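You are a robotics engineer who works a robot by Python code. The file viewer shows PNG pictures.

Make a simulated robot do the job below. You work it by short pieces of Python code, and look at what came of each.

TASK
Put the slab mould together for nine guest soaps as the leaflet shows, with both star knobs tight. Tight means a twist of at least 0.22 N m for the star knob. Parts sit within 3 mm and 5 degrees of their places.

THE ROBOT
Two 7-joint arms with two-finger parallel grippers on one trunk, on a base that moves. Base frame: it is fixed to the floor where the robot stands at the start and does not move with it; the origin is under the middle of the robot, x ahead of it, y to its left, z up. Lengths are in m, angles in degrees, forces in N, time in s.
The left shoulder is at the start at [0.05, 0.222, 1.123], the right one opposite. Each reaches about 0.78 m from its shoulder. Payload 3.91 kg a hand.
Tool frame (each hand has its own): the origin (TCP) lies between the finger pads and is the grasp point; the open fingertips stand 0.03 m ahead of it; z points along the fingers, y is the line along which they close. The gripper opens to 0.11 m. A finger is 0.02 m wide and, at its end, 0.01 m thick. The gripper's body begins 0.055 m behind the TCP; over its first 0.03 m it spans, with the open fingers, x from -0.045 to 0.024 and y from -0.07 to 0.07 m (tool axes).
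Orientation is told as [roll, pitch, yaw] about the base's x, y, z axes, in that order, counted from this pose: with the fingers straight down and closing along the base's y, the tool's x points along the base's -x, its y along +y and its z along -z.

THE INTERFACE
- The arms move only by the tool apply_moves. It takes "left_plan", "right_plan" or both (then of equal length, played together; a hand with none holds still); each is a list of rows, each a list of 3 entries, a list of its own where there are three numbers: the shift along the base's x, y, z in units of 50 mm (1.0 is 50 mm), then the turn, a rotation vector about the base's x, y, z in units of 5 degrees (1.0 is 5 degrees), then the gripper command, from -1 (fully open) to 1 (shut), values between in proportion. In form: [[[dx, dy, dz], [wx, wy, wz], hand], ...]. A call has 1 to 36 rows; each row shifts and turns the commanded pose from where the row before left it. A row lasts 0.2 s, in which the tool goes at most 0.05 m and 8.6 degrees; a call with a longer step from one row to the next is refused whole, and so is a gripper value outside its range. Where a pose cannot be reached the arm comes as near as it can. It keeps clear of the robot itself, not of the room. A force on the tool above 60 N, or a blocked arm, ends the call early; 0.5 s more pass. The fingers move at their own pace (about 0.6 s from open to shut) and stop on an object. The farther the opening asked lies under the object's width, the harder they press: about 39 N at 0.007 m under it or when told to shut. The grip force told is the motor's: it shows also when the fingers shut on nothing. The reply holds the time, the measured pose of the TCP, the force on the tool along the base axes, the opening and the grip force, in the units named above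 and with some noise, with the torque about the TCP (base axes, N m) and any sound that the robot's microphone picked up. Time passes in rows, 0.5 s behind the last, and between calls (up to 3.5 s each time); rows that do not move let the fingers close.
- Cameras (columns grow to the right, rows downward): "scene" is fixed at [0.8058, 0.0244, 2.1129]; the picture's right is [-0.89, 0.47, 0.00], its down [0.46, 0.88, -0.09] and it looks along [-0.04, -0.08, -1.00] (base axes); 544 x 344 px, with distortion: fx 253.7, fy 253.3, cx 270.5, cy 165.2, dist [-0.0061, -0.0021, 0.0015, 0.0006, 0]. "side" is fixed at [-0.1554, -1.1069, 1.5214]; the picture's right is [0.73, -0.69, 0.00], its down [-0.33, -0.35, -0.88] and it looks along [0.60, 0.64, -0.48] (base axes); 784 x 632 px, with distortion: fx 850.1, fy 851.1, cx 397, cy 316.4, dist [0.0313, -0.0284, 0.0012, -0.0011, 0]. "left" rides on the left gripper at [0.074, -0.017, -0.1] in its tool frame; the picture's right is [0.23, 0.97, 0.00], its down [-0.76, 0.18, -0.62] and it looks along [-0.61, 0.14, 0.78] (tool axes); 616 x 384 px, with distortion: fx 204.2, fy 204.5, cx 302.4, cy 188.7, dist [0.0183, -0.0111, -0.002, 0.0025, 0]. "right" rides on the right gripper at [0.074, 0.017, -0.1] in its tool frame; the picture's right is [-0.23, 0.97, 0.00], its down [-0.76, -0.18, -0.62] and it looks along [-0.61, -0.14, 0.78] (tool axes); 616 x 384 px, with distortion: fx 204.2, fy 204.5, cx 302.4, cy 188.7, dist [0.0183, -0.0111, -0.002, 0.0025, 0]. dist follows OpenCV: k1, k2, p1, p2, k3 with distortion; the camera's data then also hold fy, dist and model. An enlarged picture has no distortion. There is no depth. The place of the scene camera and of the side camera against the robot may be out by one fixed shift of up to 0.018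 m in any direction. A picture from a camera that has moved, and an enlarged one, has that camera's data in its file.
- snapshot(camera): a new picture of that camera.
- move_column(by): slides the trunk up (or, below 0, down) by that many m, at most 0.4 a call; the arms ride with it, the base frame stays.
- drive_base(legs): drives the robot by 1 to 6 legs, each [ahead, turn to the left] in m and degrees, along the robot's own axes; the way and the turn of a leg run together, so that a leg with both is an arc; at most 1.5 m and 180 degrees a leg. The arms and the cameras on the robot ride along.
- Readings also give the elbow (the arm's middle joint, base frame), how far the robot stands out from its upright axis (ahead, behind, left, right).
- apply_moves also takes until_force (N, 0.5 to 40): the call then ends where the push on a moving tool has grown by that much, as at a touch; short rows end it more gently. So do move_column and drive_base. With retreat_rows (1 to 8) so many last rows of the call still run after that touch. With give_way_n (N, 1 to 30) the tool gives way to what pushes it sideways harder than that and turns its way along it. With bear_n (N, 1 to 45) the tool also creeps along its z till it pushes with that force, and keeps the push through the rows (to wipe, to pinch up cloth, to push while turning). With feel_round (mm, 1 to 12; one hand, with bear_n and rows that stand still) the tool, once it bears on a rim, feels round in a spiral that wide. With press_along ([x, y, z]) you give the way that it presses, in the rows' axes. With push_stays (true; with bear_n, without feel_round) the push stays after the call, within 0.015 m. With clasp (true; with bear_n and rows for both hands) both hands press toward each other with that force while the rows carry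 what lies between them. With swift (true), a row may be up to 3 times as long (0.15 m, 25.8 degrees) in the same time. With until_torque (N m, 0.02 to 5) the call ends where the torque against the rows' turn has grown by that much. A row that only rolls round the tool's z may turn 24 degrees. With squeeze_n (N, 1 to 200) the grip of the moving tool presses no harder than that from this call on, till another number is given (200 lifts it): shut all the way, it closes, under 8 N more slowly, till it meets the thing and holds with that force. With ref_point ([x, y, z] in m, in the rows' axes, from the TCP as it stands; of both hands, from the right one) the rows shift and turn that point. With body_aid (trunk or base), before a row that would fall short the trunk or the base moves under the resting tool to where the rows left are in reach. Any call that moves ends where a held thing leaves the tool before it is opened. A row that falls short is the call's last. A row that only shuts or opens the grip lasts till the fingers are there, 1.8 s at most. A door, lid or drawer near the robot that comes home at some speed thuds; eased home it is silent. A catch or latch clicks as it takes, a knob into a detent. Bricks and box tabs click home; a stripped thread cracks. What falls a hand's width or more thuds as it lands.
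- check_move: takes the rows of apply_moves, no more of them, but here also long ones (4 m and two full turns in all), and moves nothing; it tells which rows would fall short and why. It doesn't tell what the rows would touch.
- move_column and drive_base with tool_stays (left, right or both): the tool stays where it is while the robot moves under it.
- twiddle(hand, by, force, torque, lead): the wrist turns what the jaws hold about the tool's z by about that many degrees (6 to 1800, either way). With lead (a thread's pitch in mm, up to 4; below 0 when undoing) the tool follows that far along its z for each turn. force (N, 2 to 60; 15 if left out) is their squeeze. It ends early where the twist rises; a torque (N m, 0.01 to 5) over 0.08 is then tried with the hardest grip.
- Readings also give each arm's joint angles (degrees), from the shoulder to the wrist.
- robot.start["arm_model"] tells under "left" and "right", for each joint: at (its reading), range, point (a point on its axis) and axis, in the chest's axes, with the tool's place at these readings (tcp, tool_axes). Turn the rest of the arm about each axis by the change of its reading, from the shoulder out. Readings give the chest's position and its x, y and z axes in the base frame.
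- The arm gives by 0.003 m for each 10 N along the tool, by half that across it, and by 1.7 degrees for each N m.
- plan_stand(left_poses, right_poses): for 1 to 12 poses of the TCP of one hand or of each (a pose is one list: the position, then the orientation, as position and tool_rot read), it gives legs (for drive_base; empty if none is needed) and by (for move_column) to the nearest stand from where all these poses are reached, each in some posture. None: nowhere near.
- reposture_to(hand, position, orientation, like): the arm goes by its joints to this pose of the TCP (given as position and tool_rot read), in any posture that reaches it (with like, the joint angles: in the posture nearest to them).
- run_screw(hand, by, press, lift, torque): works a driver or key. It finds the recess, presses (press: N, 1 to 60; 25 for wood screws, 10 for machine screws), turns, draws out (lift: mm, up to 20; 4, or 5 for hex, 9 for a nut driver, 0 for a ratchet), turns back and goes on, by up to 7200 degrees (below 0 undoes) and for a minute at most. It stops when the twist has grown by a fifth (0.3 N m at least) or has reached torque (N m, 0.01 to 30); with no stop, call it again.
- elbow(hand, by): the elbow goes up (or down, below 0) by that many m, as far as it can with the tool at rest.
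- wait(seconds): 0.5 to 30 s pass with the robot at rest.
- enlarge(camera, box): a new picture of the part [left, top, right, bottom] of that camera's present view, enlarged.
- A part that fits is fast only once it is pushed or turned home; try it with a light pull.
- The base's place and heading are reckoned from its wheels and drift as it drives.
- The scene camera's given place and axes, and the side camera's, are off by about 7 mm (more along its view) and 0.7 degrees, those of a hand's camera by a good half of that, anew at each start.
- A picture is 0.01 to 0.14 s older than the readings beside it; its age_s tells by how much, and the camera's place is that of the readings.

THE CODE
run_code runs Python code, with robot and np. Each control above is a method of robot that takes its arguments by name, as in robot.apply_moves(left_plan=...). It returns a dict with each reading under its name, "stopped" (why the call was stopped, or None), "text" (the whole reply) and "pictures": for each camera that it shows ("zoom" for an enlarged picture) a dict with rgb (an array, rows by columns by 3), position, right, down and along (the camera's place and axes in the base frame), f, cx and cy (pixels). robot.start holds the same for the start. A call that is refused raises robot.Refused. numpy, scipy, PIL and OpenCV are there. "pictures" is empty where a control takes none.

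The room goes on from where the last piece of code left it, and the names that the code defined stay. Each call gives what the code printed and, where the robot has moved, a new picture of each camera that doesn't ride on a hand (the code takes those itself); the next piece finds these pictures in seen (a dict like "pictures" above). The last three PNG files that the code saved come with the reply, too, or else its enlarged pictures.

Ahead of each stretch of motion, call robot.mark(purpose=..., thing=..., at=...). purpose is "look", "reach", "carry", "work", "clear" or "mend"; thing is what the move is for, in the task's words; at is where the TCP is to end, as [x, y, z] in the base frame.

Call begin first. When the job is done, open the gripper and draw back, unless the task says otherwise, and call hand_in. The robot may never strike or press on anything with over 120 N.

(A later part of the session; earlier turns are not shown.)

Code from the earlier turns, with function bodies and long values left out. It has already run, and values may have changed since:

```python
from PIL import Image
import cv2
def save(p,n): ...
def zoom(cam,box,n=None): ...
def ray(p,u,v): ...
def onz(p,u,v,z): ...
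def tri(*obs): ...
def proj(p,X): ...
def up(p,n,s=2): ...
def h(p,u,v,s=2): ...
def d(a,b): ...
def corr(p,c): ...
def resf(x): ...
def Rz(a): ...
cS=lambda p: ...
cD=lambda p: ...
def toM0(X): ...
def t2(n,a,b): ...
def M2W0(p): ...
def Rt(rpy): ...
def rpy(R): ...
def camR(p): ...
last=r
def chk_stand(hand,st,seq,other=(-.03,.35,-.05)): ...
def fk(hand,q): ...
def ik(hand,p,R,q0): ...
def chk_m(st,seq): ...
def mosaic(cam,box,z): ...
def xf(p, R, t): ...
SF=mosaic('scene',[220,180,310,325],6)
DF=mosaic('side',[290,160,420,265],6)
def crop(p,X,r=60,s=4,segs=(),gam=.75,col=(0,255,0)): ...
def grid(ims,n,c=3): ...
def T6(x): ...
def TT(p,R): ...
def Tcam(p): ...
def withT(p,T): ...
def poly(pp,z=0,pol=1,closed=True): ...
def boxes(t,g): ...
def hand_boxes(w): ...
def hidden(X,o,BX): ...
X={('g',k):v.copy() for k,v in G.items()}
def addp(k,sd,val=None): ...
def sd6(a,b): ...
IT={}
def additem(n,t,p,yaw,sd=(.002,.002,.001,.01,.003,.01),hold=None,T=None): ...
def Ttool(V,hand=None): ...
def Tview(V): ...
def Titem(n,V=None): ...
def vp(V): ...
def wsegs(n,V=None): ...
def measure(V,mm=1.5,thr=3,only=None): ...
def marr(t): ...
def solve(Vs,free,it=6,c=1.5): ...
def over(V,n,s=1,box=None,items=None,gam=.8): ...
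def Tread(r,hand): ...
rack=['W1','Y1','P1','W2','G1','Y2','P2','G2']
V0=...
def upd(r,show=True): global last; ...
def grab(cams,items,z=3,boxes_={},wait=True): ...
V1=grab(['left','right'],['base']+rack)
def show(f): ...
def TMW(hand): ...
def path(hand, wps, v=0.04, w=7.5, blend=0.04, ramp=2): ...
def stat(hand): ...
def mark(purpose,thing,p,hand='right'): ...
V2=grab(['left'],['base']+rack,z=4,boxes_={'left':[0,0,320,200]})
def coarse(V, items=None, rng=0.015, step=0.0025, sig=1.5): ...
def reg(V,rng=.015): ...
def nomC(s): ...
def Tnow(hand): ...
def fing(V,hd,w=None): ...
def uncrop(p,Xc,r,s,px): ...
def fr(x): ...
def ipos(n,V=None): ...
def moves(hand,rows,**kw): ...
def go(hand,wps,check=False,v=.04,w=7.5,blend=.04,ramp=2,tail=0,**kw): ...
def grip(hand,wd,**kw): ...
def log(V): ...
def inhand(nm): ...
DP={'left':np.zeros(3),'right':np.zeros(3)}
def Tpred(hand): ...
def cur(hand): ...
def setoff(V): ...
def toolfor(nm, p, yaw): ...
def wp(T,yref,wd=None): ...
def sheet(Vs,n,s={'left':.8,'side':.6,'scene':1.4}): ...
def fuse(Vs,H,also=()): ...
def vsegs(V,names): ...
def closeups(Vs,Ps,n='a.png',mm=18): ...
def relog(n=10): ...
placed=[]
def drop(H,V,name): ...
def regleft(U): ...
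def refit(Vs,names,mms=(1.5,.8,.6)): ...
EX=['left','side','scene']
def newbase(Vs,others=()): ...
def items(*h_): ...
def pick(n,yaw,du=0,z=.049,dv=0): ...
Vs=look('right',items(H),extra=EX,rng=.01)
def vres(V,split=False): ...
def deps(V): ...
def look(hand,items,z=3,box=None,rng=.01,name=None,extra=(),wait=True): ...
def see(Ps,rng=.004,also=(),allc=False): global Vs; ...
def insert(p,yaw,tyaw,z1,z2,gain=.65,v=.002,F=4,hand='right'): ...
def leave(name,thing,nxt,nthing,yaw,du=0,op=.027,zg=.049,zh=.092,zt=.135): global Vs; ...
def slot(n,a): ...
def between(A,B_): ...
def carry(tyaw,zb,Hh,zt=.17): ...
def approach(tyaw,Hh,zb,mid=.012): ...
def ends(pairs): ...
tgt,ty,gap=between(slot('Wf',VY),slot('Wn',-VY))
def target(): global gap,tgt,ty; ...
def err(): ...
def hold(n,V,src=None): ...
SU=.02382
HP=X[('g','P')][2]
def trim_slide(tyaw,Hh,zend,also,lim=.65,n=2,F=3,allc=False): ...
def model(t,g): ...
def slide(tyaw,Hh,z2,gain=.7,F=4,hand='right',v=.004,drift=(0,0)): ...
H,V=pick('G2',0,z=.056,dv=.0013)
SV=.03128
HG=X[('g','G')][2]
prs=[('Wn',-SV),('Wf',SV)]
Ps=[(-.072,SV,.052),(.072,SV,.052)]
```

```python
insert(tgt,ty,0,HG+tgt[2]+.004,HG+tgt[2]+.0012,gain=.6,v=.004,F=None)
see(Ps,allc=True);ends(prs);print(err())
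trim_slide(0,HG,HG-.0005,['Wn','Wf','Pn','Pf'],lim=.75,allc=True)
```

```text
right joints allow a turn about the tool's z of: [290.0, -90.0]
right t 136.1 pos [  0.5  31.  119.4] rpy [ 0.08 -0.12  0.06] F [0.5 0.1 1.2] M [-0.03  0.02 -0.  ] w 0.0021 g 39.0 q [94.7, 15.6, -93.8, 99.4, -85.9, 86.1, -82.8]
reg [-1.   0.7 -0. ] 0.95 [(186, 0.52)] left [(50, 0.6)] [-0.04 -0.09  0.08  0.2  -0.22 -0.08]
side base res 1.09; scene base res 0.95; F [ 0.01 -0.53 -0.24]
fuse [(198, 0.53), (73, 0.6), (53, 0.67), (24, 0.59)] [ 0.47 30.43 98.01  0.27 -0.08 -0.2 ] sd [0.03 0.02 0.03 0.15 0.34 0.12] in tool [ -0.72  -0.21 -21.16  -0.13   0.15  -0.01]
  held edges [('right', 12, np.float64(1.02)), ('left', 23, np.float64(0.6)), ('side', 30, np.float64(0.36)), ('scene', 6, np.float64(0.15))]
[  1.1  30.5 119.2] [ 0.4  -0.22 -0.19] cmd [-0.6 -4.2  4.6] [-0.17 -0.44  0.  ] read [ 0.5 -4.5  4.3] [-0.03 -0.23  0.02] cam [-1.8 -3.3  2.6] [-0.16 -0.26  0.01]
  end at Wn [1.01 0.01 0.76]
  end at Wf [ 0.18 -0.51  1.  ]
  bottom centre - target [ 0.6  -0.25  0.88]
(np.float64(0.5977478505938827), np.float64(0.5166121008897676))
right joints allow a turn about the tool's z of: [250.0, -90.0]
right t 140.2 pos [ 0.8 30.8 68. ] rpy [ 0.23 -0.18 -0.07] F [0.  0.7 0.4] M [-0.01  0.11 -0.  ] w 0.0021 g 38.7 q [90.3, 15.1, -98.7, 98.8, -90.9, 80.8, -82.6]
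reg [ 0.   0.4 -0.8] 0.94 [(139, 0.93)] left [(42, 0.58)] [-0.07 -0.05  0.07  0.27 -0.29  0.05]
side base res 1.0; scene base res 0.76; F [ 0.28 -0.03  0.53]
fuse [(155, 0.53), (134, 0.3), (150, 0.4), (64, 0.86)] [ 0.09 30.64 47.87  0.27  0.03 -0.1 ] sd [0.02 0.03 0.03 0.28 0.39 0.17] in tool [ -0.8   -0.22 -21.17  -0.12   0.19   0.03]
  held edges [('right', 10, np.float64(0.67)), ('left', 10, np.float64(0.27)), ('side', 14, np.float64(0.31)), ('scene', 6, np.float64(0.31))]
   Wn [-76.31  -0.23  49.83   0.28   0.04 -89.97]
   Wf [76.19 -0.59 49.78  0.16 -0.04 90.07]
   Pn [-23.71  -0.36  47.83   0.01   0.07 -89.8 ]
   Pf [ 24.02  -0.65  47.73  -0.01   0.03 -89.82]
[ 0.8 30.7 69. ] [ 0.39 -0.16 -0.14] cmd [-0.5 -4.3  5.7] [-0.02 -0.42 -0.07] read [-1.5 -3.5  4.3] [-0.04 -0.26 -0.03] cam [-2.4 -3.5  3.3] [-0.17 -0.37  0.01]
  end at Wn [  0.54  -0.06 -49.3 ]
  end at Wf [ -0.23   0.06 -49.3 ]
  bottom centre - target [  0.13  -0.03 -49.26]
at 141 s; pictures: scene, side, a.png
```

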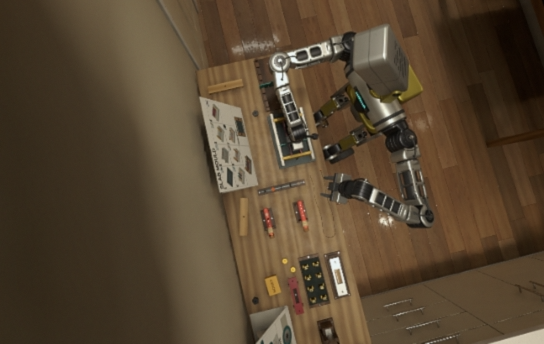

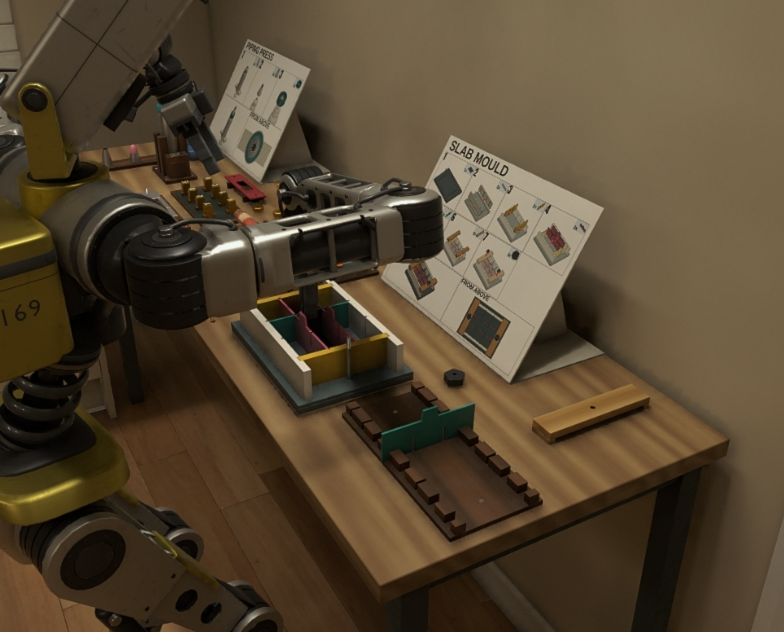

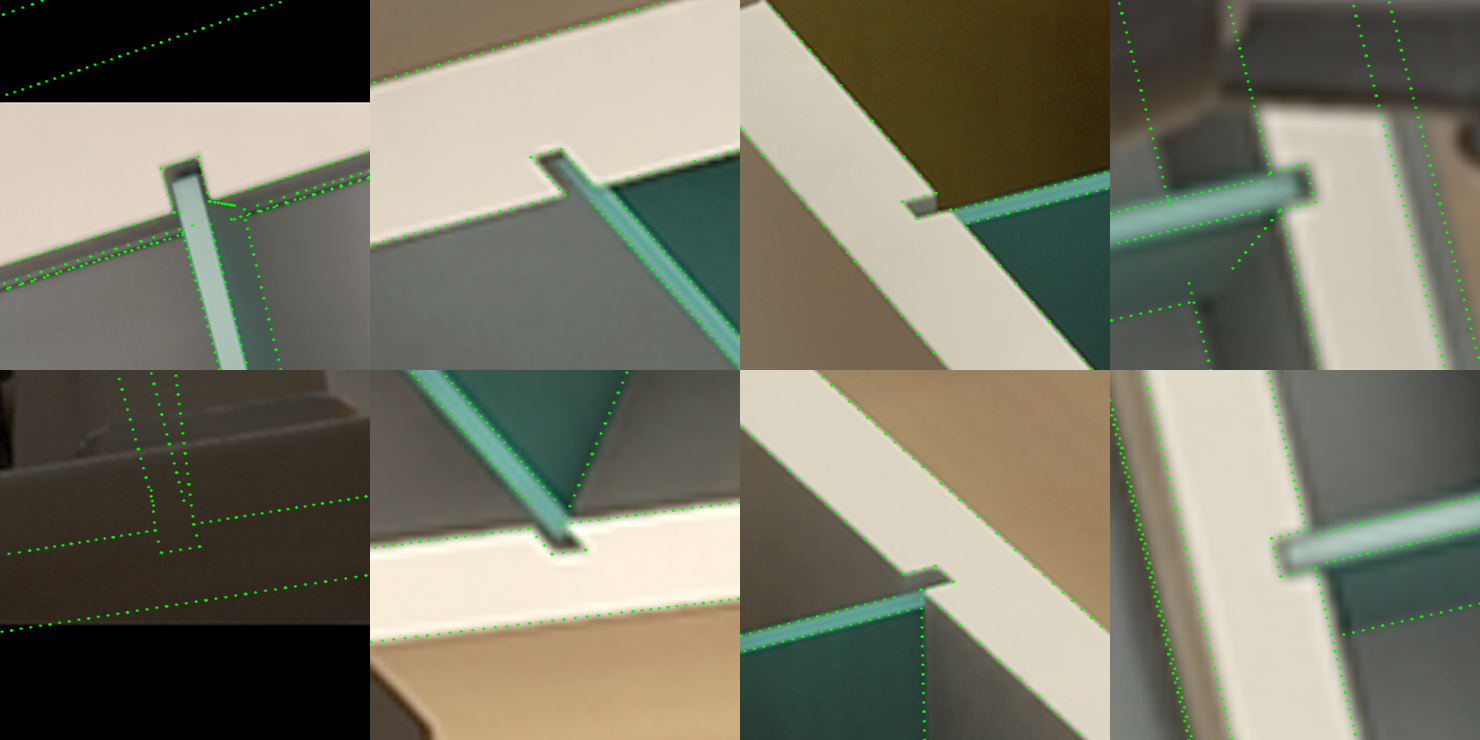

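```python
DP['right'][2]-=.0008
leave('Gl','cross divider','G1','second cross divider',0,op=.02,zg=.056,zh=.097)
relog(1)
assert np.abs(cur('right')[:2]-Titem('G1')[:2,3]).max()<.004
H,V=pick('G1',0,z=.056,dv=.0013)
assert .001<last['right_gripper_width']<.005 and abs(inhand(H)[0])<3 and abs(inhand(H)[2]+21)<3
prs=[('Wn',SV),('Wf',-SV)];target();mark('carry','second cross divider',toolfor(H,[*tgt[:2],HG],ty)[:3,3]);DPM=np.array([-.001,-.0033,.0046])
carry(0,.057,HG,zt=.175)
Ps=[(-.072,-SV,.052),(.072,-SV,.052)]
see(Ps,rng=.006,also=['Wn','Wf','Pn','Pf'],allc=True);target();ends(prs);print(err());over(Vs[0],'b.png',.8)
```

```text
right joints allow a turn about the tool's z of: [250.0, -90.0]
right t 141.3 pos [ 0.8 30.7 68.2] rpy [ 0.39 -0.16 -0.14] F [-0.3 -0.2  0.4] M [-0.01  0.03 -0.  ] w 0.0202 g 0.0 q [90.3, 15.1, -98.6, 98.8, -90.9, 80.8, -82.6]
right joints allow a turn about the tool's z of: [290.0, -50.0]
right t 144.4 pos [  27.6 -303.6   97. ] rpy [-0.  0. -0.] F [-0.   0.4  0.3] M [-0.    0.01 -0.02] w 0.0202 g 0.0 q [93.1, 80.5, -96.7, 123.9, -91.3, 86.9, -123.1]
reg [ 0.8 -1.7  1.7] 0.87 [(57, 0.49)] left [(48, 0.49)] [-0.08 -0.1   0.07  0.34 -0.21  0.06]
side base res 0.38; scene base res 0.62; F [-0.16  0.38 -0.01]
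[(57, 0.45), (197, 0.32), (46, 0.33), (132, 0.41)]
   base52 [-0.09 -0.08  0.01 -0.   -0.    0.01] sd [0.04 0.04 0.01 0.01 0.01 0.39]
   Wn [-76.35   0.11  49.93   0.27   0.02 -89.99] sd [0.07 0.03 0.05 1.56 0.55 0.29]
   Wf [76.17 -0.43 49.77  0.13 -0.04 90.06] sd [0.06 0.04 0.05 1.97 0.32 0.33]
   Yl [  -0.54   98.31   49.78    0.51   -0.01 -179.99] sd [0.13 0.05 0.05 2.69 0.82 1.16]
   Yr [ -0.11 -98.93  49.64  -0.13  -0.05  -0.01] sd [0.08 0.08 0.08 3.41 1.22 1.52]
   Pf [ 23.53   0.32  48.13   0.19   0.05 -89.84] sd [0.28 0.06 0.1  2.55 1.84 1.11]
   Pn [-24.03   0.68  48.43   0.02   0.05 -89.85] sd [0.36 0.06 0.13 2.08 1.9  0.94]
   Gl [-0.01 31.54 47.89 -0.68  0.03 -0.13] sd [0.22 0.07 0.07 2.92 1.56 1.47]
[  26.4 -301.9   96.1] [-0.19  0.06 -0.21] cmd [-1.7 -2.7  4. ] [-0.2  -0.36 -0.27] read [-0.3 -1.2  3.3] [-0.21 -0.25  0.  ] cam [-2.6 -0.7  2.5] [-0.21 -0.13 -0.05]
right joints allow a turn about the tool's z of: [290.0, -50.0]
right t 146.0 pos [  27.9 -298.8   56. ] rpy [-0. -0.  0.] F [0.2 0.  0.4] M [-0.01  0.03  0.01] w 0.0202 g 0.0 q [87.8, 78.7, -99.3, 122.3, -96.2, 80.7, -122.7]
reg [-1.2 -0.4  0. ] 0.88 [(40, 0.49)] F [-0.11  0.22  0.15]
[  29.1 -298.2   56.8] [-0.27  0.07  0.31] cmd [-0.5 -2.1  4.8] [-0.47 -0.29  0.04] read [-0.4 -0.4  3.7] [-0.29 -0.03  0.02] cam [-0.6  0.1  3. ] [-0.21 -0.21 -0.02]
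right joints allow a turn about the tool's z of: [290.0, -50.0]
right t 147.0 pos [  29.1 -298.2   56.8] rpy [-0.27  0.07  0.31] F [ 0.  -0.1 -0.4] M [-0.   -0.03 -0.07] w 0.0022 g 39.0 q [87.9, 78.7, -99.3, 122.3, -96.2, 80.7, -122.7]
reg [-0.   0.3  0.3] 0.76 [(18, 0.45)] F [-0.2  -0.3  -0.12]
[  29.9 -298.    56.3] [-0.19  0.08  0.43] cmd [ 0.3 -1.9  4.3] [-0.39 -0.28  0.16] read [ 0.4 -0.1  3. ] [-0.21 -0.02  0.14] cam [0.2 0.4 2.4] [-0.13 -0.19  0.12]
held [(32, 0.47)] [  28.65 -298.22   34.91    0.04    0.04    0.49] in tool [ -1.2   -0.16 -21.41   0.23  -0.05   0.06]
target [ -0.0721 -31.4427  49.8538] -0.22 140.69
right joints allow a turn about the tool's z of: [260.0, -80.0]
right t 150.8 pos [  2.4 -29.8 125.4] rpy [-0.22  0.04 -0.28] F [0.6 0.1 0.1] M [-0.01 -0.   -0.03] w 0.0022 g 38.9 q [96.9, 27.4, -95.8, 110.1, -84.8, 85.2, -84.2]
reg [-0.   2.5  2.5] 0.93 [(173, 0.48)] left [(23, 0.43)] [-0.11 -0.19  0.1  -0.02  0.05 -0.04]
side base res 0.98; scene base res 0.6; F [-0.32 -0.03 -0.06]
fuse [(188, 0.43), (139, 0.38), (142, 0.45), (72, 0.69)] [  0.85 -32.15 101.51   0.15  -0.01  -0.18] sd [0.04 0.04 0.03 0.32 0.46 0.2 ] in tool [ -1.2   -0.15 -21.79   0.13   0.    -0.04]
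  held edges [('right', 13, np.float64(0.78)), ('left', 24, np.float64(0.77)), ('side', 30, np.float64(0.54)), ('scene', 7, np.float64(0.35))]
   Wn [-76.32  -0.03  49.84   0.15   0.03 -89.99]
   Wf [76.15 -0.39 49.8   0.04 -0.06 90.09]
   Pn [-23.82  -0.1   47.96  -0.     0.11 -89.8 ]
   Pf [ 23.66   0.24  47.92   0.21   0.19 -89.76]
[  2.1 -32.  123.3] [ 0.03 -0.01 -0.14] cmd [-0.1 -4.1  2.2] [-0.14 -0.34  0.29] read [-2.1 -2.5  4.1] [-0.3  -0.22 -0.03] cam [-1.7 -2.8  2. ] [-0.19 -0.27 -0.01]
target [ -0.0549 -31.4911  49.8055] -0.15 140.64
  end at Wn [ 1.32 -0.5   4.34]
  end at Wf [ 0.52 -0.57  4.44]
  bottom centre - target [ 0.92 -0.54  4.39]
(np.float64(0.921153468360969), np.float64(0.5710410337090531))
at 151 s; pictures: scene, side, a.png, b.png
```

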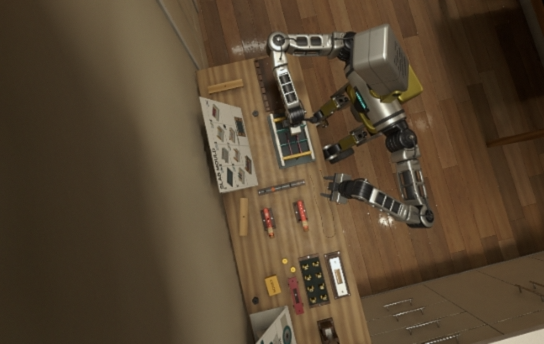

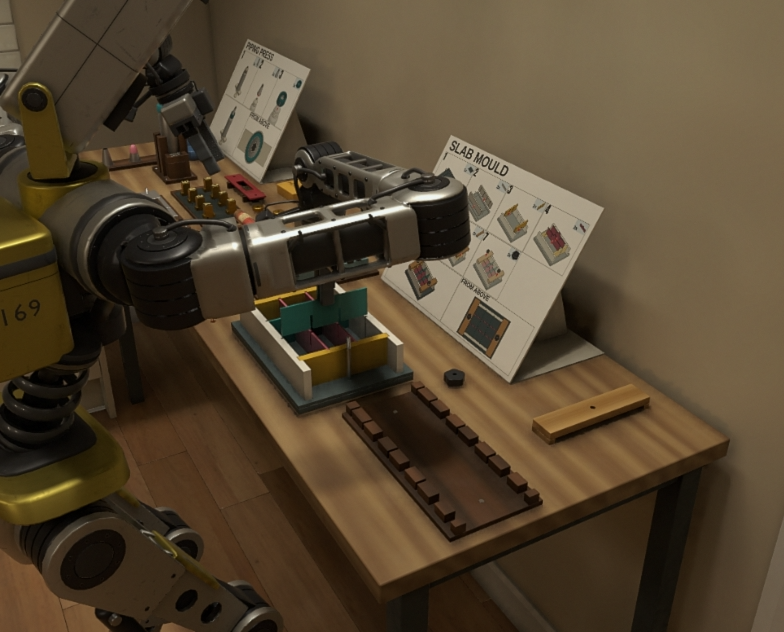

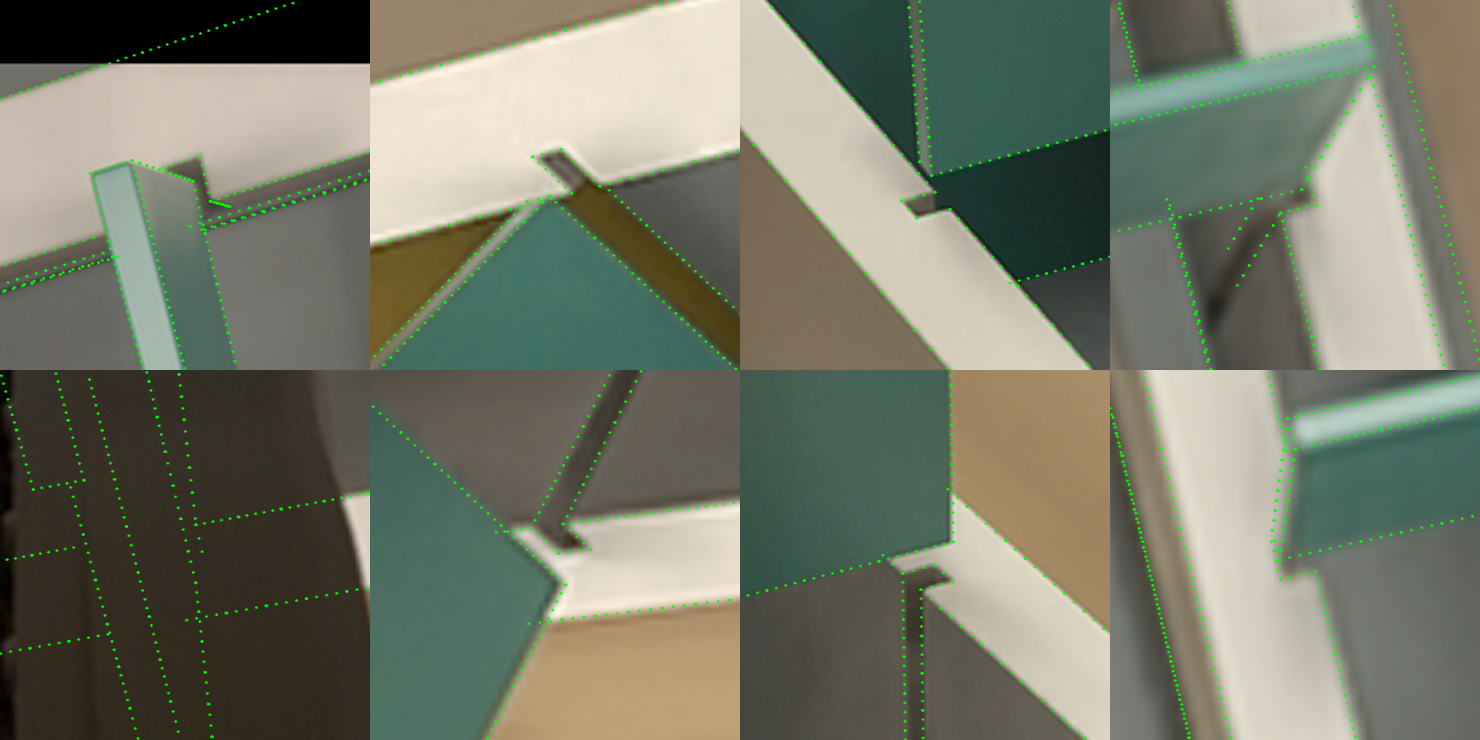

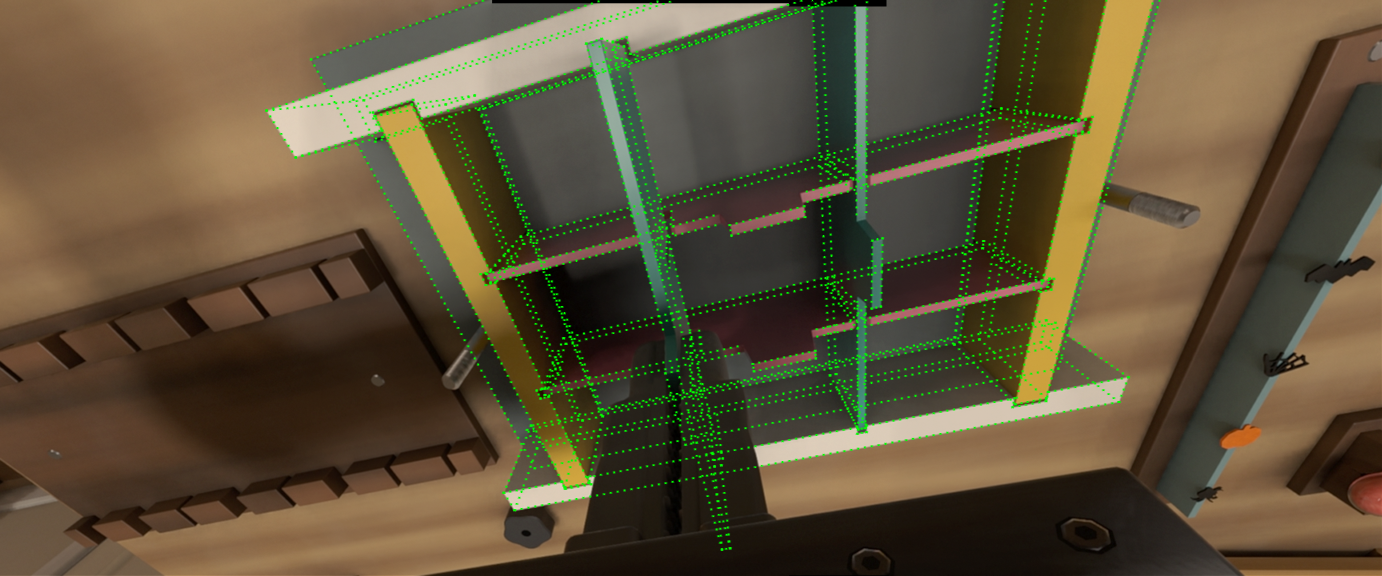

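```python
trim_slide(0,HG,HG-.0005,['Wn','Wf','Pn','Pf'],lim=.7,allc=True)
```

```text
right joints allow a turn about the tool's z of: [280.0, -80.0]
right t 152.1 pos [  1.4 -31.5 119.8] rpy [-0.09 -0.   -0.12] F [0.3 0.4 1. ] M [0.03 0.04 0.01] w 0.0022 g 38.7 q [96.7, 27.2, -96.0, 110.1, -85.1, 85.0, -84.1]
reg [-0.  -0.  -1.3] 0.95 [(175, 0.39)] left [(23, 0.39)] [-0.12 -0.21  0.09  0.04  0.03  0.01]
side base res 1.03; scene base res 0.49; F [ 0.16  0.09 -0.15]
fuse [(188, 0.42), (47, 0.55), (51, 0.65), (27, 0.46)] [ -0.17 -31.4   99.51   0.13  -0.01  -0.16] sd [0.03 0.04 0.03 0.29 0.38 0.15] in tool [ -1.18  -0.14 -21.78   0.11   0.    -0.03]
  held edges [('right', 13, np.float64(0.71)), ('left', 24, np.float64(0.78)), ('side', 31, np.float64(0.54)), ('scene', 7, np.float64(0.36))]
[  1.  -31.3 121.3] [ 0.03 -0.01 -0.13] cmd [-0.5 -3.9  3.7] [-0.03 -0.35  0.28] read [-1.  -3.2  3.3] [-0.2  -0.21 -0.03] cam [-1.6 -2.4  2.3] [-0.14 -0.27  0.06]
  end at Wn [0.29 0.22 2.34]
  end at Wf [-0.51  0.18  2.44]
  bottom centre - target [-0.11  0.2   2.39]
err [0.11 0.22]
right joints allow a turn about the tool's z of: [250.0, -80.0]
right t 156.3 pos [  1.1 -31.3  68.6] rpy [-0.05 -0.01 -0.13] F [-0.1  0.9 -0.5] M [-0.03 -0.01 -0.03] w 0.0022 g 38.7 q [91.3, 26.7, -99.9, 109.7, -91.8, 80.6, -83.4]
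reg [ 0.4 -0.4 -1.2] 0.96 [(140, 1.33)] left [(21, 0.47)] [-0.11 -0.19  0.08  0.11 -0.01 -0.1 ]
side base res 0.92; scene base res 0.51; F [ 0.19 -0.16 -0.26]
fuse [(152, 0.62), (124, 0.33), (123, 0.3), (75, 0.71)] [ -1.03 -31.22  48.15   0.21   0.01  -0.13] sd [0.02 0.04 0.03 0.36 0.46 0.2 ] in tool [ -1.36  -0.17 -21.73   0.19   0.07  -0.  ]
  held edges [('right', 10, np.float64(0.76)), ('left', 15, np.float64(0.35)), ('side', 15, np.float64(0.23)), ('scene', 6, np.float64(0.31))]
   Wn [-76.35  -0.01  49.84   0.11   0.02 -89.98]
   Wf [76.14 -0.38 49.77  0.15 -0.05 90.09]
   Pn [-24.12  -0.07  47.93   0.     0.09 -89.95]
   Pf [ 23.48  -0.17  47.99   0.09   0.14 -89.9 ]
[  0.3 -31.1  69.9] [ 0.02 -0.06 -0.13] cmd [-1.2 -3.7  4.9] [ 0.05 -0.4   0.28] read [-0.3 -2.2  5. ] [-0.2  -0.26 -0.02] cam [-2.  -3.   1.4] [-0.04 -0.23  0.05]
  end at Wn [ -0.55   0.4  -49.01]
  end at Wf [ -1.38   0.47 -48.94]
  bottom centre - target [ -0.98   0.44 -48.97]
at 157 s; pictures: scene, side, a.png
```

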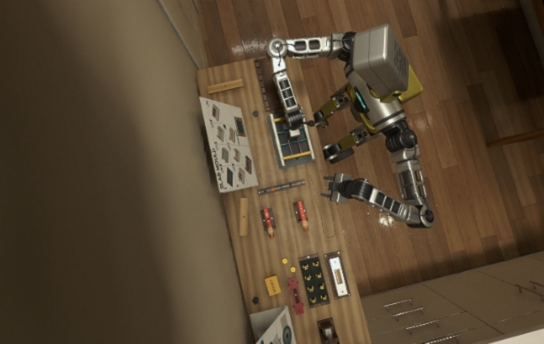

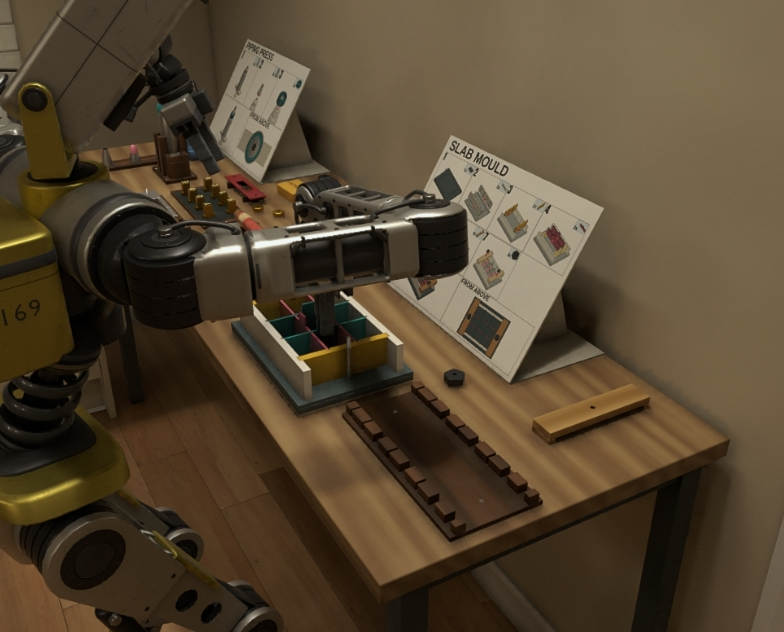

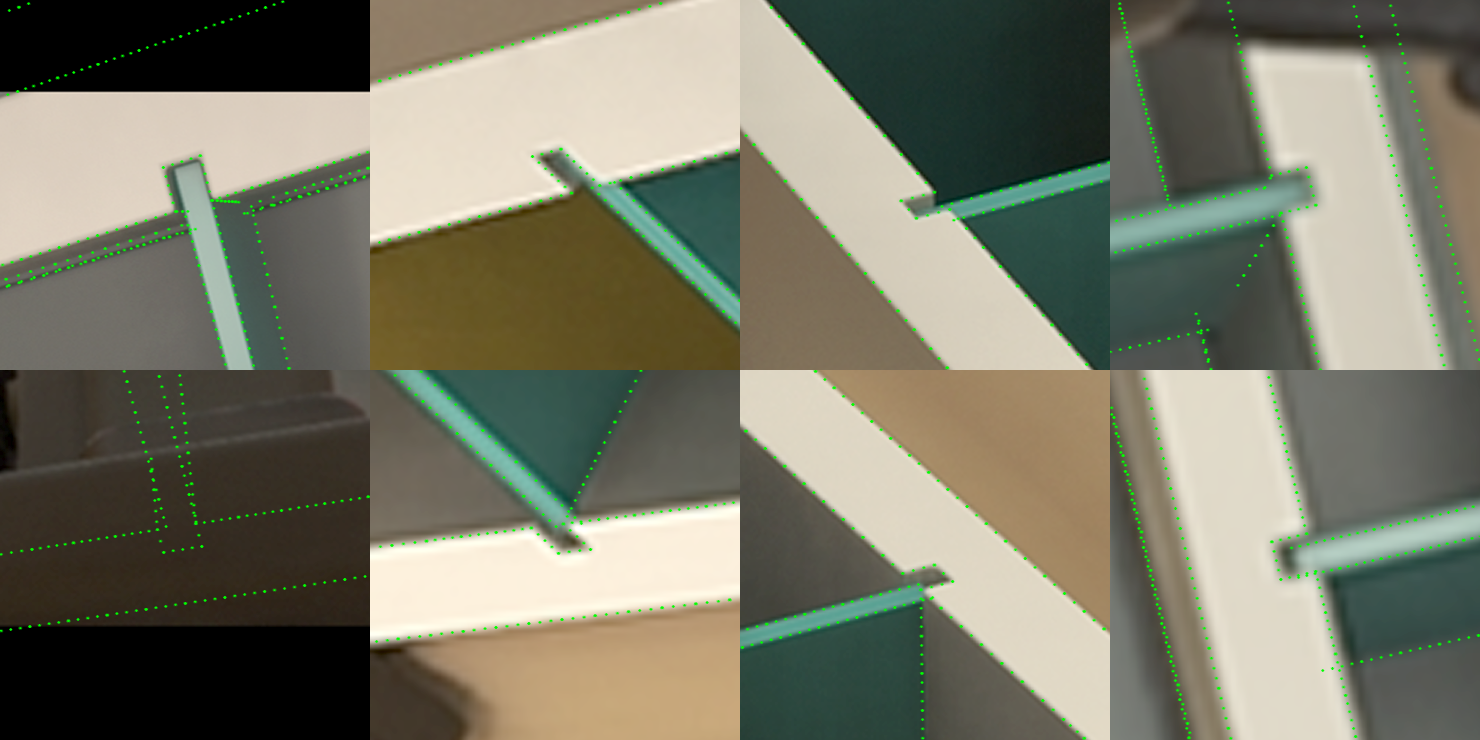

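```python
_model2=model;_boxes=boxes
def circ(r,n,z=0,cw=True,pol=1):
    a=np.arange(n)*2*np.pi/n*(-1 if cw else 1);r=r/np.cos(np.pi/n)**.75;return poly(list(zip(r*np.cos(a),r*np.sin(a))),z=z,pol=pol)
def model(t,g):
    if t!='B': return _model2(t,g)
    L,w,th,Ht,li,r=g;S=poly([(-L,-w),(L,-w),(L,w),(-L,w)],pol=0)+circ(r,8)
    for s in(1,-1):
        S+=[([-li,s*w,-th],[li,s*w,-th],0,[0,s,0]),([s*L,-w,-Ht],[s*L,w,-Ht],0,[s,0,0])]
        for s2 in(1,-1): S+=[([s*L,s2*w,0],[s*L,s2*w,-Ht],0,None),([s*li,s2*w,-th],[s*li,s2*w,-th-.005],0,[0,s2,0])]
    return S
def boxes(t,g):
    if t!='B': return _boxes(t,g)
    e=.00015;L,w,th,Ht,li,r=g
    return [([-L+e,-w+e,-th+e],[L-e,w-e,-e]),([-L+e,-w+e,-Ht+e],[-li-e,w-e,-e]),([li+e,-w+e,-Ht+e],[L-e,w-e,-e])]
addp(('g','B'),[.001]*6,[.0925,.02,.012,.02,.083,.004])
additem('B1','B',[.2737,-.3502,0],0,sd=(.002,.002,.001,.001,.001,.01));additem('B2','B',[.3268,.3345,0],76.3,sd=(.002,.002,.0005,.001,.001,.01))
VB=[dict(V0[0],items=['B1'],m={}),dict(V0[1],items=['B1','W1'],m={}),dict(V1[0],items=['B1','W2'],m={}),dict(V1[1],items=['B1','W2'],m={}),dict(V0[0],p=SF,items=['B2'],m={}),dict(V0[1],p=DF,items=['B2'],m={})]
for mm in(1.5,1,.6):
    for U in VB: measure(U,mm,only=['B1','B2'])
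    r=solve(VB,lambda k:k in(('g','B'),('i','B1'),('i','B2')))
print(r,X[('g','B')]*1000,ipos('B1'),ipos('B2'))
UU=[V0[1],V0[0],V2[0],V1[0]]
ims=[]
for s in(-1,1):
    for U in UU:
        p=vp(U);Pt=np.array([0,s*.1135,.068]);r=12*p['f']/((Pt-p['position'])@p['along'])/1000
        sg=[(np.array(a)+[0,s*.1135,0],np.array(b)+[0,s*.1135,0]) for a,b,_,_ in circ(.002,12,.074)+circ(.003,12,.055)]
        ims.append(cv2.resize(crop(p,Pt,r,185/r,sg),(370,370)))
grid(ims,'a.png',4);closeups([VB[1],VB[2]],[(.19,-.37,-.012),(.274,-.35,0),(.36,-.37,-.012)],'b.png',mm=14)
c=cur('right')
for yw in(0,-180):
    go('right',[(c[0],c[1],.13,0),(.15,-.33,.13,yw),(.274,-.35,.08,yw),(.274,-.35,.015,yw),(.274,-.35,.1,yw),(.1,-.33,.13,yw),(0,-.113,.13,yw),(0,-.113,.075,yw)],check=True,v=.1,w=30,blend=.001,ramp=0)
```

```text
[(16, 0.17), (29, 0.4), (17, 0.3), (12, 0.7), (13, 0.77), (13, 0.25)] [92.5206 19.7549 11.6409 20.4571 82.7957  3.7656] [ 273.24 -350.44   -0.13    0.02   -0.02    0.16] [327.15 334.33  -0.03   0.     0.01  76.45]
12 every row is in reach
15 every row is in reach
at 157 s; pictures: scene, side, a.png, b.png
```

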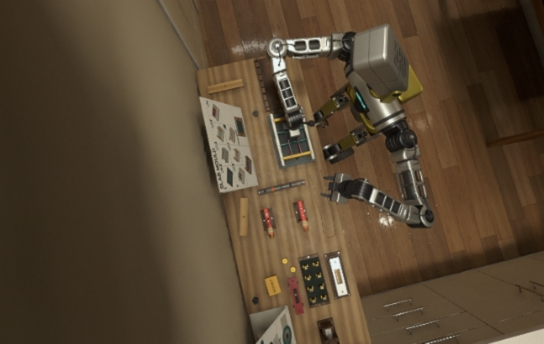

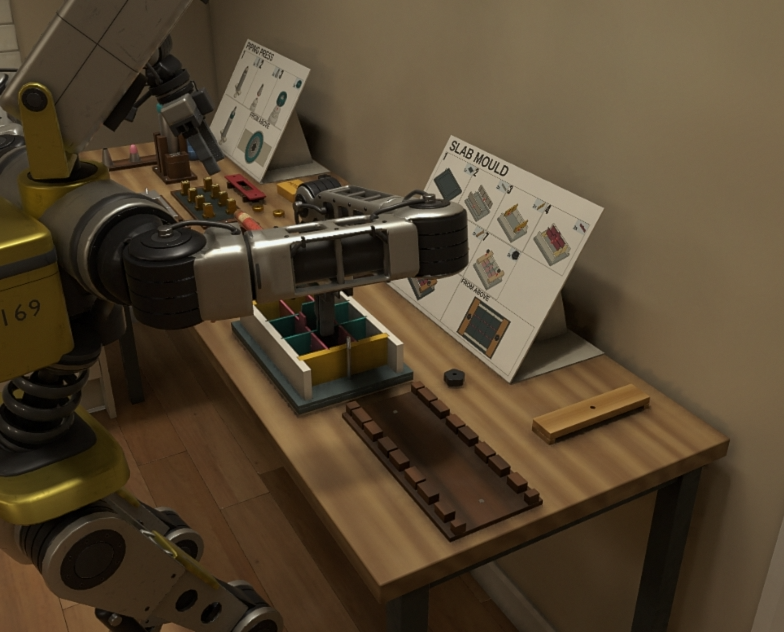

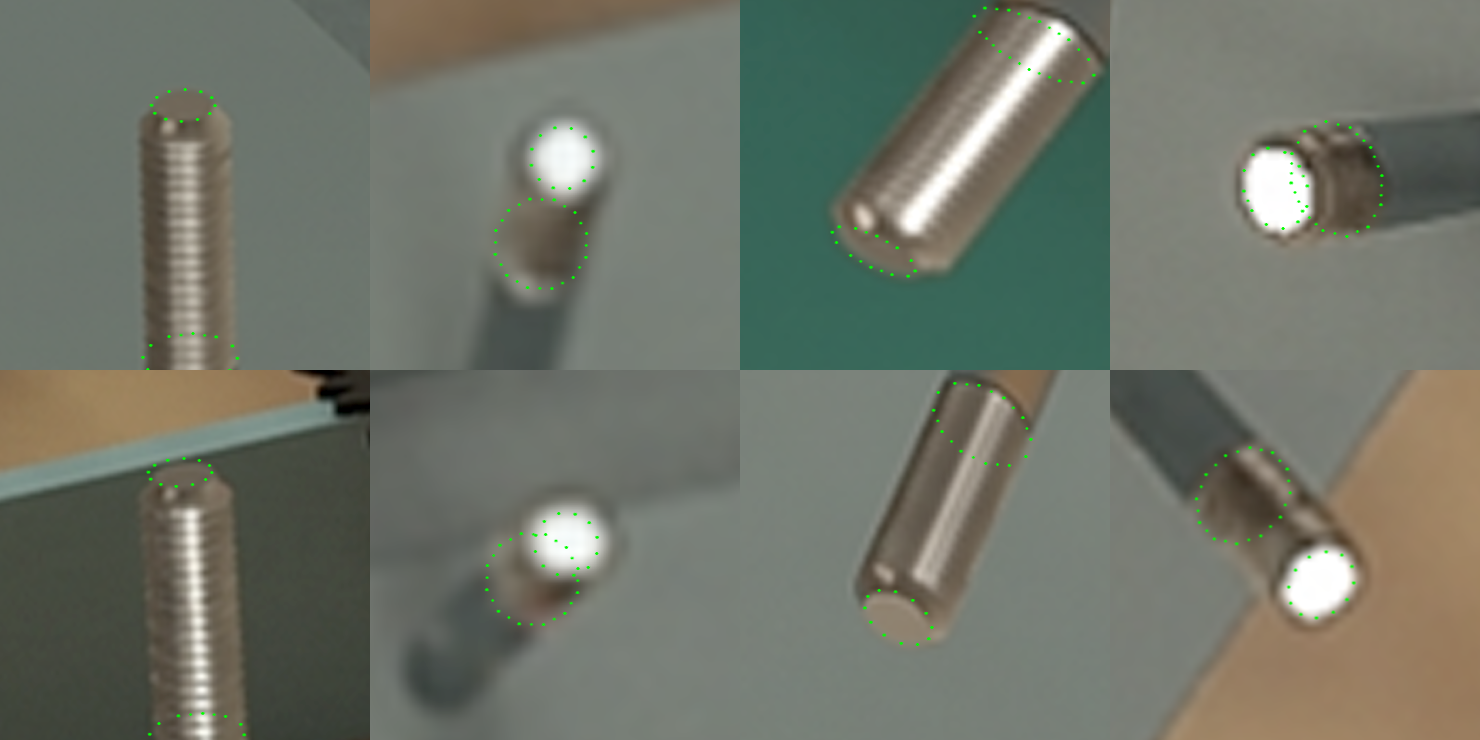

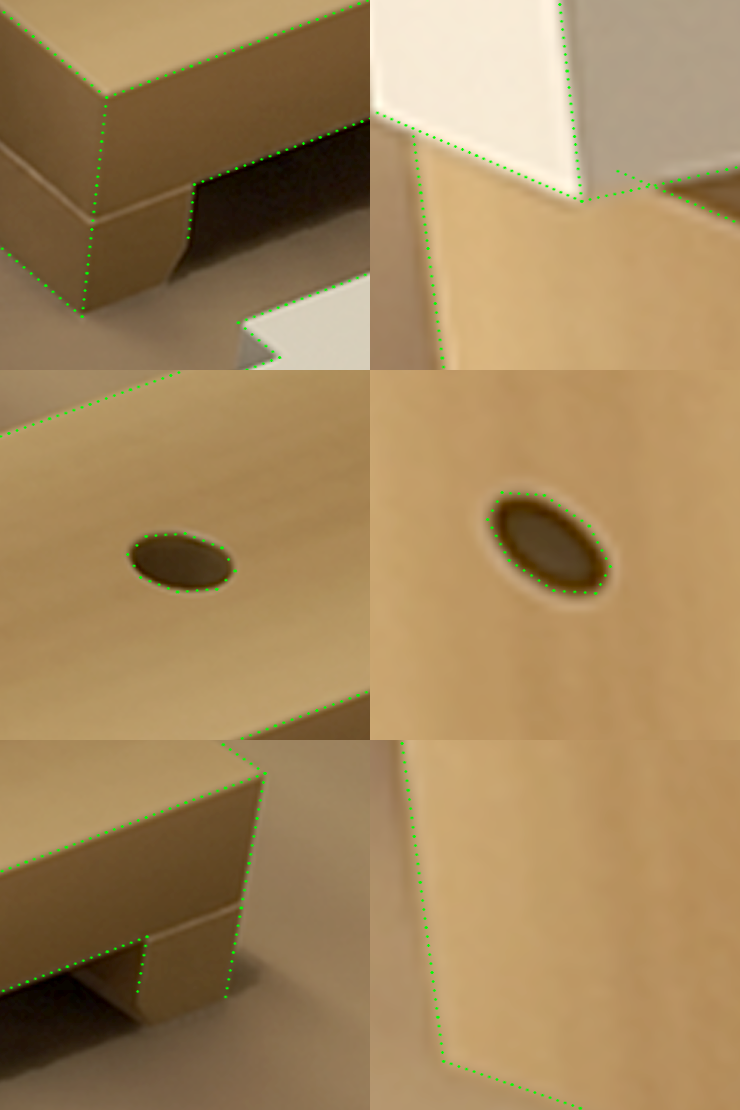

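```python
drop(H,Vs[0],'Gr');c=cur('right');mark('clear','second cross divider',(c[0],c[1],.135));grip('right',.02)
rack[:]=['B1'];pw=Titem('B1')[:3,3];mark('reach','clamp bar',(pw[0],pw[1],.021))
go('right',[(c[0],c[1],.14,0,.02),(pw[0]-.01,pw[1],.125,0,.058),(pw[0],pw[1]-.002,.055,0,.058)],blend=.03)
Vs=look('right',items(),extra=EX,rng=.012,name='a.png');relog(1);newbase(Vs,placed)
U=dict(Vs[2],p=mosaic('side',[525,340,660,450],6),m={});over(U,'b.png',1.2,items=['B1']);T=Ttool(Vs[0])
Image.fromarray(crop(vp(U),T[:3,3]-[0,0,.03],200,2,fing(U,'right')+vsegs(U,['B1']))).save('b.png')
```

```text
right joints allow a turn about the tool's z of: [250.0, -80.0]
right t 157.3 pos [  0.3 -31.1  69.9] rpy [ 0.02 -0.06 -0.13] F [ 0.1  0.2 -0.1] M [ 0.03 -0.01 -0.01] w 0.02 g 0.0 q [91.3, 26.7, -99.9, 109.7, -91.8, 80.6, -83.4]
right joints allow a turn about the tool's z of: [340.0, 0.0]
right t 161.2 pos [ 273.2 -352.4   55. ] rpy [-0. -0. -0.] F [ 0.6 -0.7  0.1] M [0.03 0.02 0.02] w 0.0591 g 0.1 q [85.8, 41.0, -96.5, 38.9, -84.8, 82.1, -168.7]
reg [ 0.5 11.3  3. ] 0.09 [0] left [(25, 0.58)] [-0.2  -0.24  0.07 -0.12  0.36 -0.22]
side base res 0.73; scene base res 0.54; F [-0.2  -0.48  0.29]
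[ 273.2 -352.4   55. ] [-0.1   0.3  -0.25] cmd [-1.2 -3.7  4.9] [-0.05 -0.1   0.03] read [-0.7 -2.9  3.2] [ 0.08 -0.1   0.06] cam [-2.7 -2.4  2.6] [0. 0. 0.]
[0, (186, 0.3), (131, 0.3), (147, 0.36)]
   base58 [-0.09  0.03  0.01 -0.   -0.    0.04] sd [0.04 0.05 0.01 0.01 0.01 0.38]
   Wn [-76.32   0.05  49.85   0.09   0.05 -89.97] sd [0.05 0.03 0.04 1.48 0.44 0.26]
   Wf [76.13 -0.29 49.76  0.19 -0.07 90.12] sd [0.09 0.04 0.06 1.98 0.57 0.5 ]
   Yl [  -0.43   98.36   49.81    0.52   -0.01 -179.97] sd [0.13 0.07 0.08 3.13 0.94 1.28]
   Yr [ -0.15 -98.71  49.73  -0.09   0.04  -0.06] sd [0.07 0.05 0.03 3.56 0.74 1.1 ]
   Pf [ 23.29  -0.72  48.22   0.14   0.05 -89.97] sd [0.26 0.07 0.11 2.53 1.64 1.08]
   Pn [-24.35  -1.05  48.38  -0.01   0.07 -90.  ] sd [0.23 0.06 0.12 2.22 1.62 0.89]
   Gl [-0.06 30.91 47.85 -0.02  0.07 -0.12] sd [0.15 0.04 0.03 2.58 0.79 0.96]
   Gr [ -0.94 -30.99  47.85   0.04   0.04  -0.14] sd [0.08 0.04 0.03 2.49 0.71 0.95]
at 162 s; pictures: scene, side, a.png, b.png
```

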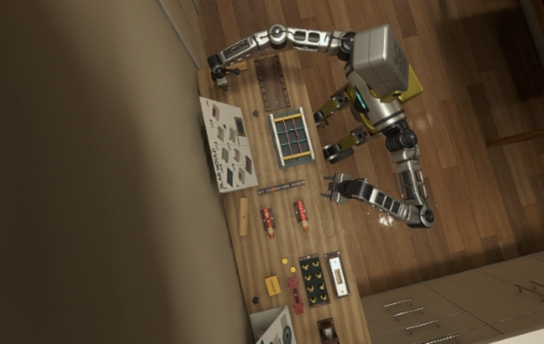

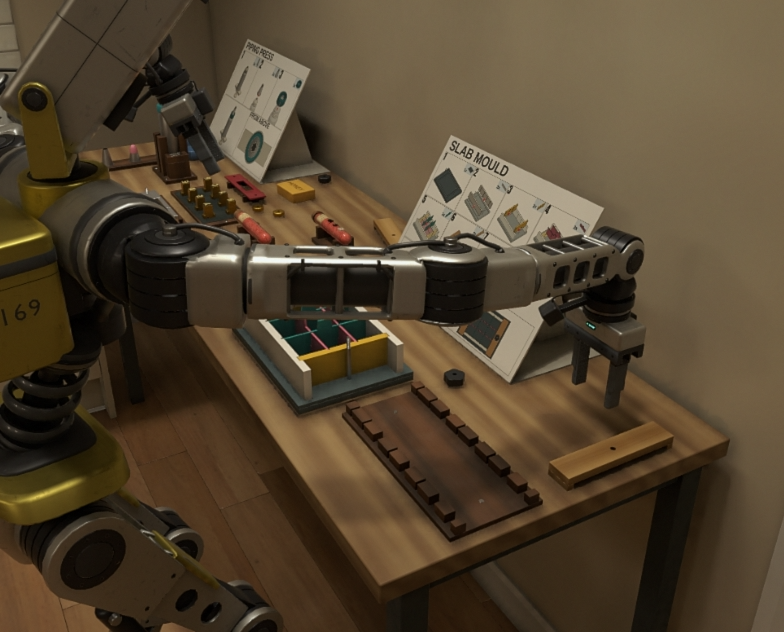

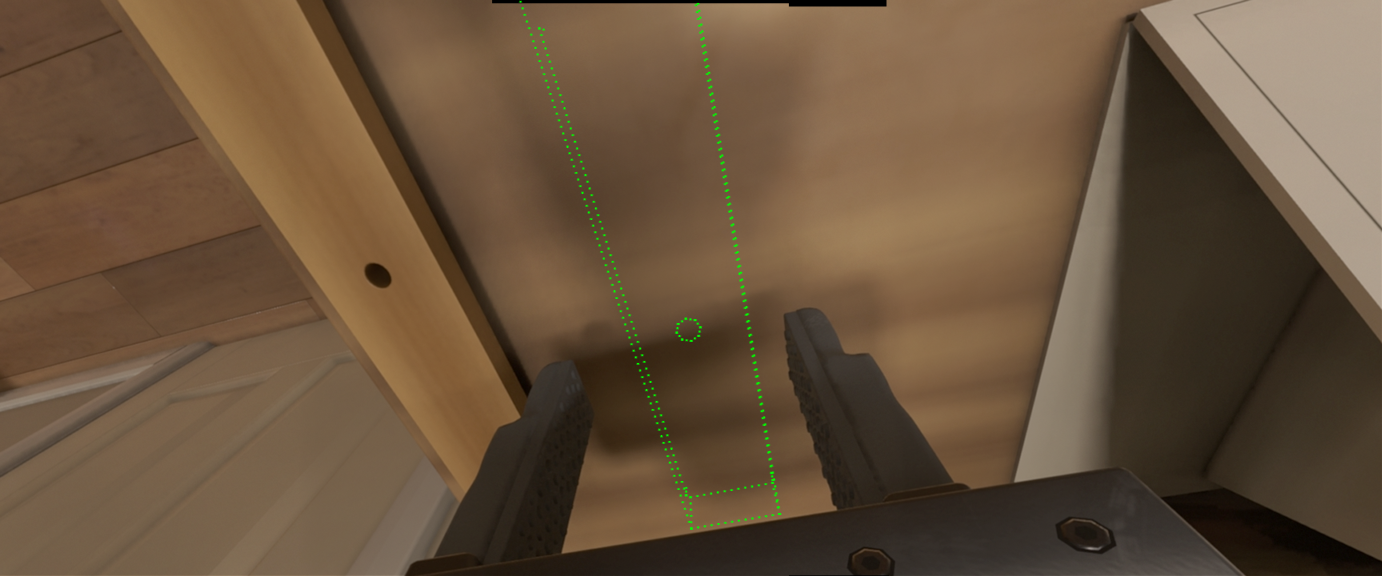

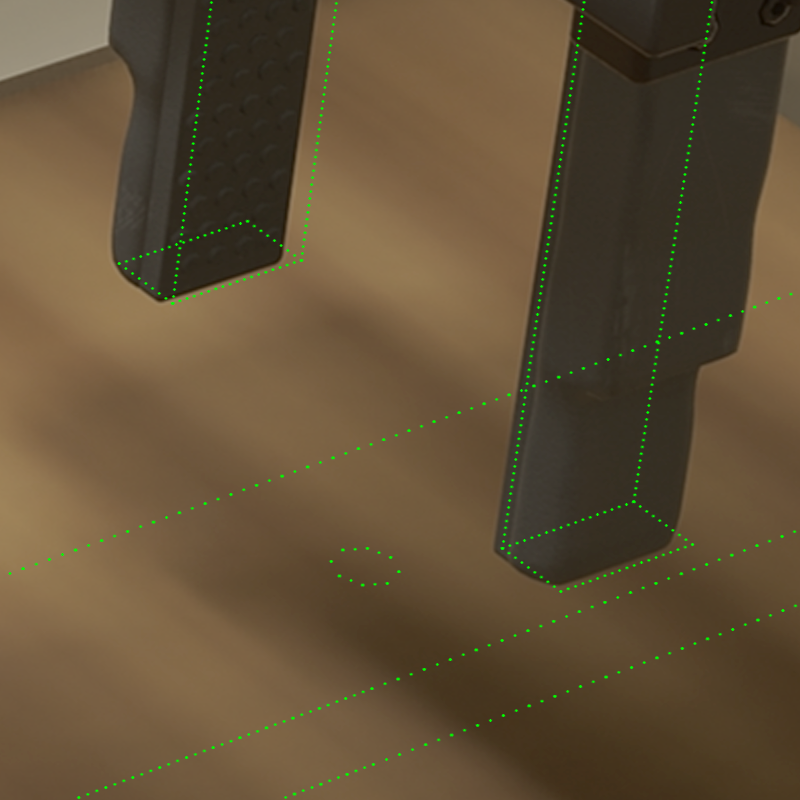

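```python
pn=onz(vp(Vs[0]),378/.8,275/.8,0);print(pn)
def relocate(n,pn,yaw,views,rng=.012):
    additem(n,IT[n][0],[pn[0],pn[1],IT[n][1][2,3]],yaw,sd=(.005,.005,.0002,.001,.001,.05))
    best=None
    for dy in(-6,-3,0,3,6):
        X[('i',n)][5]=np.radians(dy);dlt,sc=coarse(views[0],[n],rng=rng,step=.003)
        if best is None or sc>best[0]: best=(sc,dy,dlt)
    o=vp(views[0])['position'];Pn=Titem(n)[:3,3]+best[2];Pn=o+(Pn-o)*(IT[n][1][2,3]-o[2])/(Pn[2]-o[2]);print(best)
    additem(n,IT[n][0],Pn,yaw+best[1],sd=(.005,.005,.0002,.001,.001,.05));refit(views,[n],(3,2,1,.6))
UB=[dict(Vs[2],p=mosaic('side',[540,405,690,495],6),items=['B1'],m={}),dict(Vs[3],p=mosaic('scene',[190,50,280,106],6),items=['B1'],m={})]
relocate('B1',pn,0,UB)
over(UB[0],'a.png',1.2);over(UB[1],'b.png',1.6)
p=mosaic('scene',[215,95,345,330],3);save(p,'c.png')
```

```text
[ 0.2338 -0.4393  0.    ]
(np.float64(0.9604541625531106), 0, array([-0.004, -0.001,  0.003]))
[(32, 0.34), (9, 0.2)]
   B1 [ 232.85 -437.66   -0.03    0.02   -0.01    0.48] sd [0.09 0.09 0.09 0.94 0.54 0.64]
at 162 s; pictures: a.png, b.png, c.png
```

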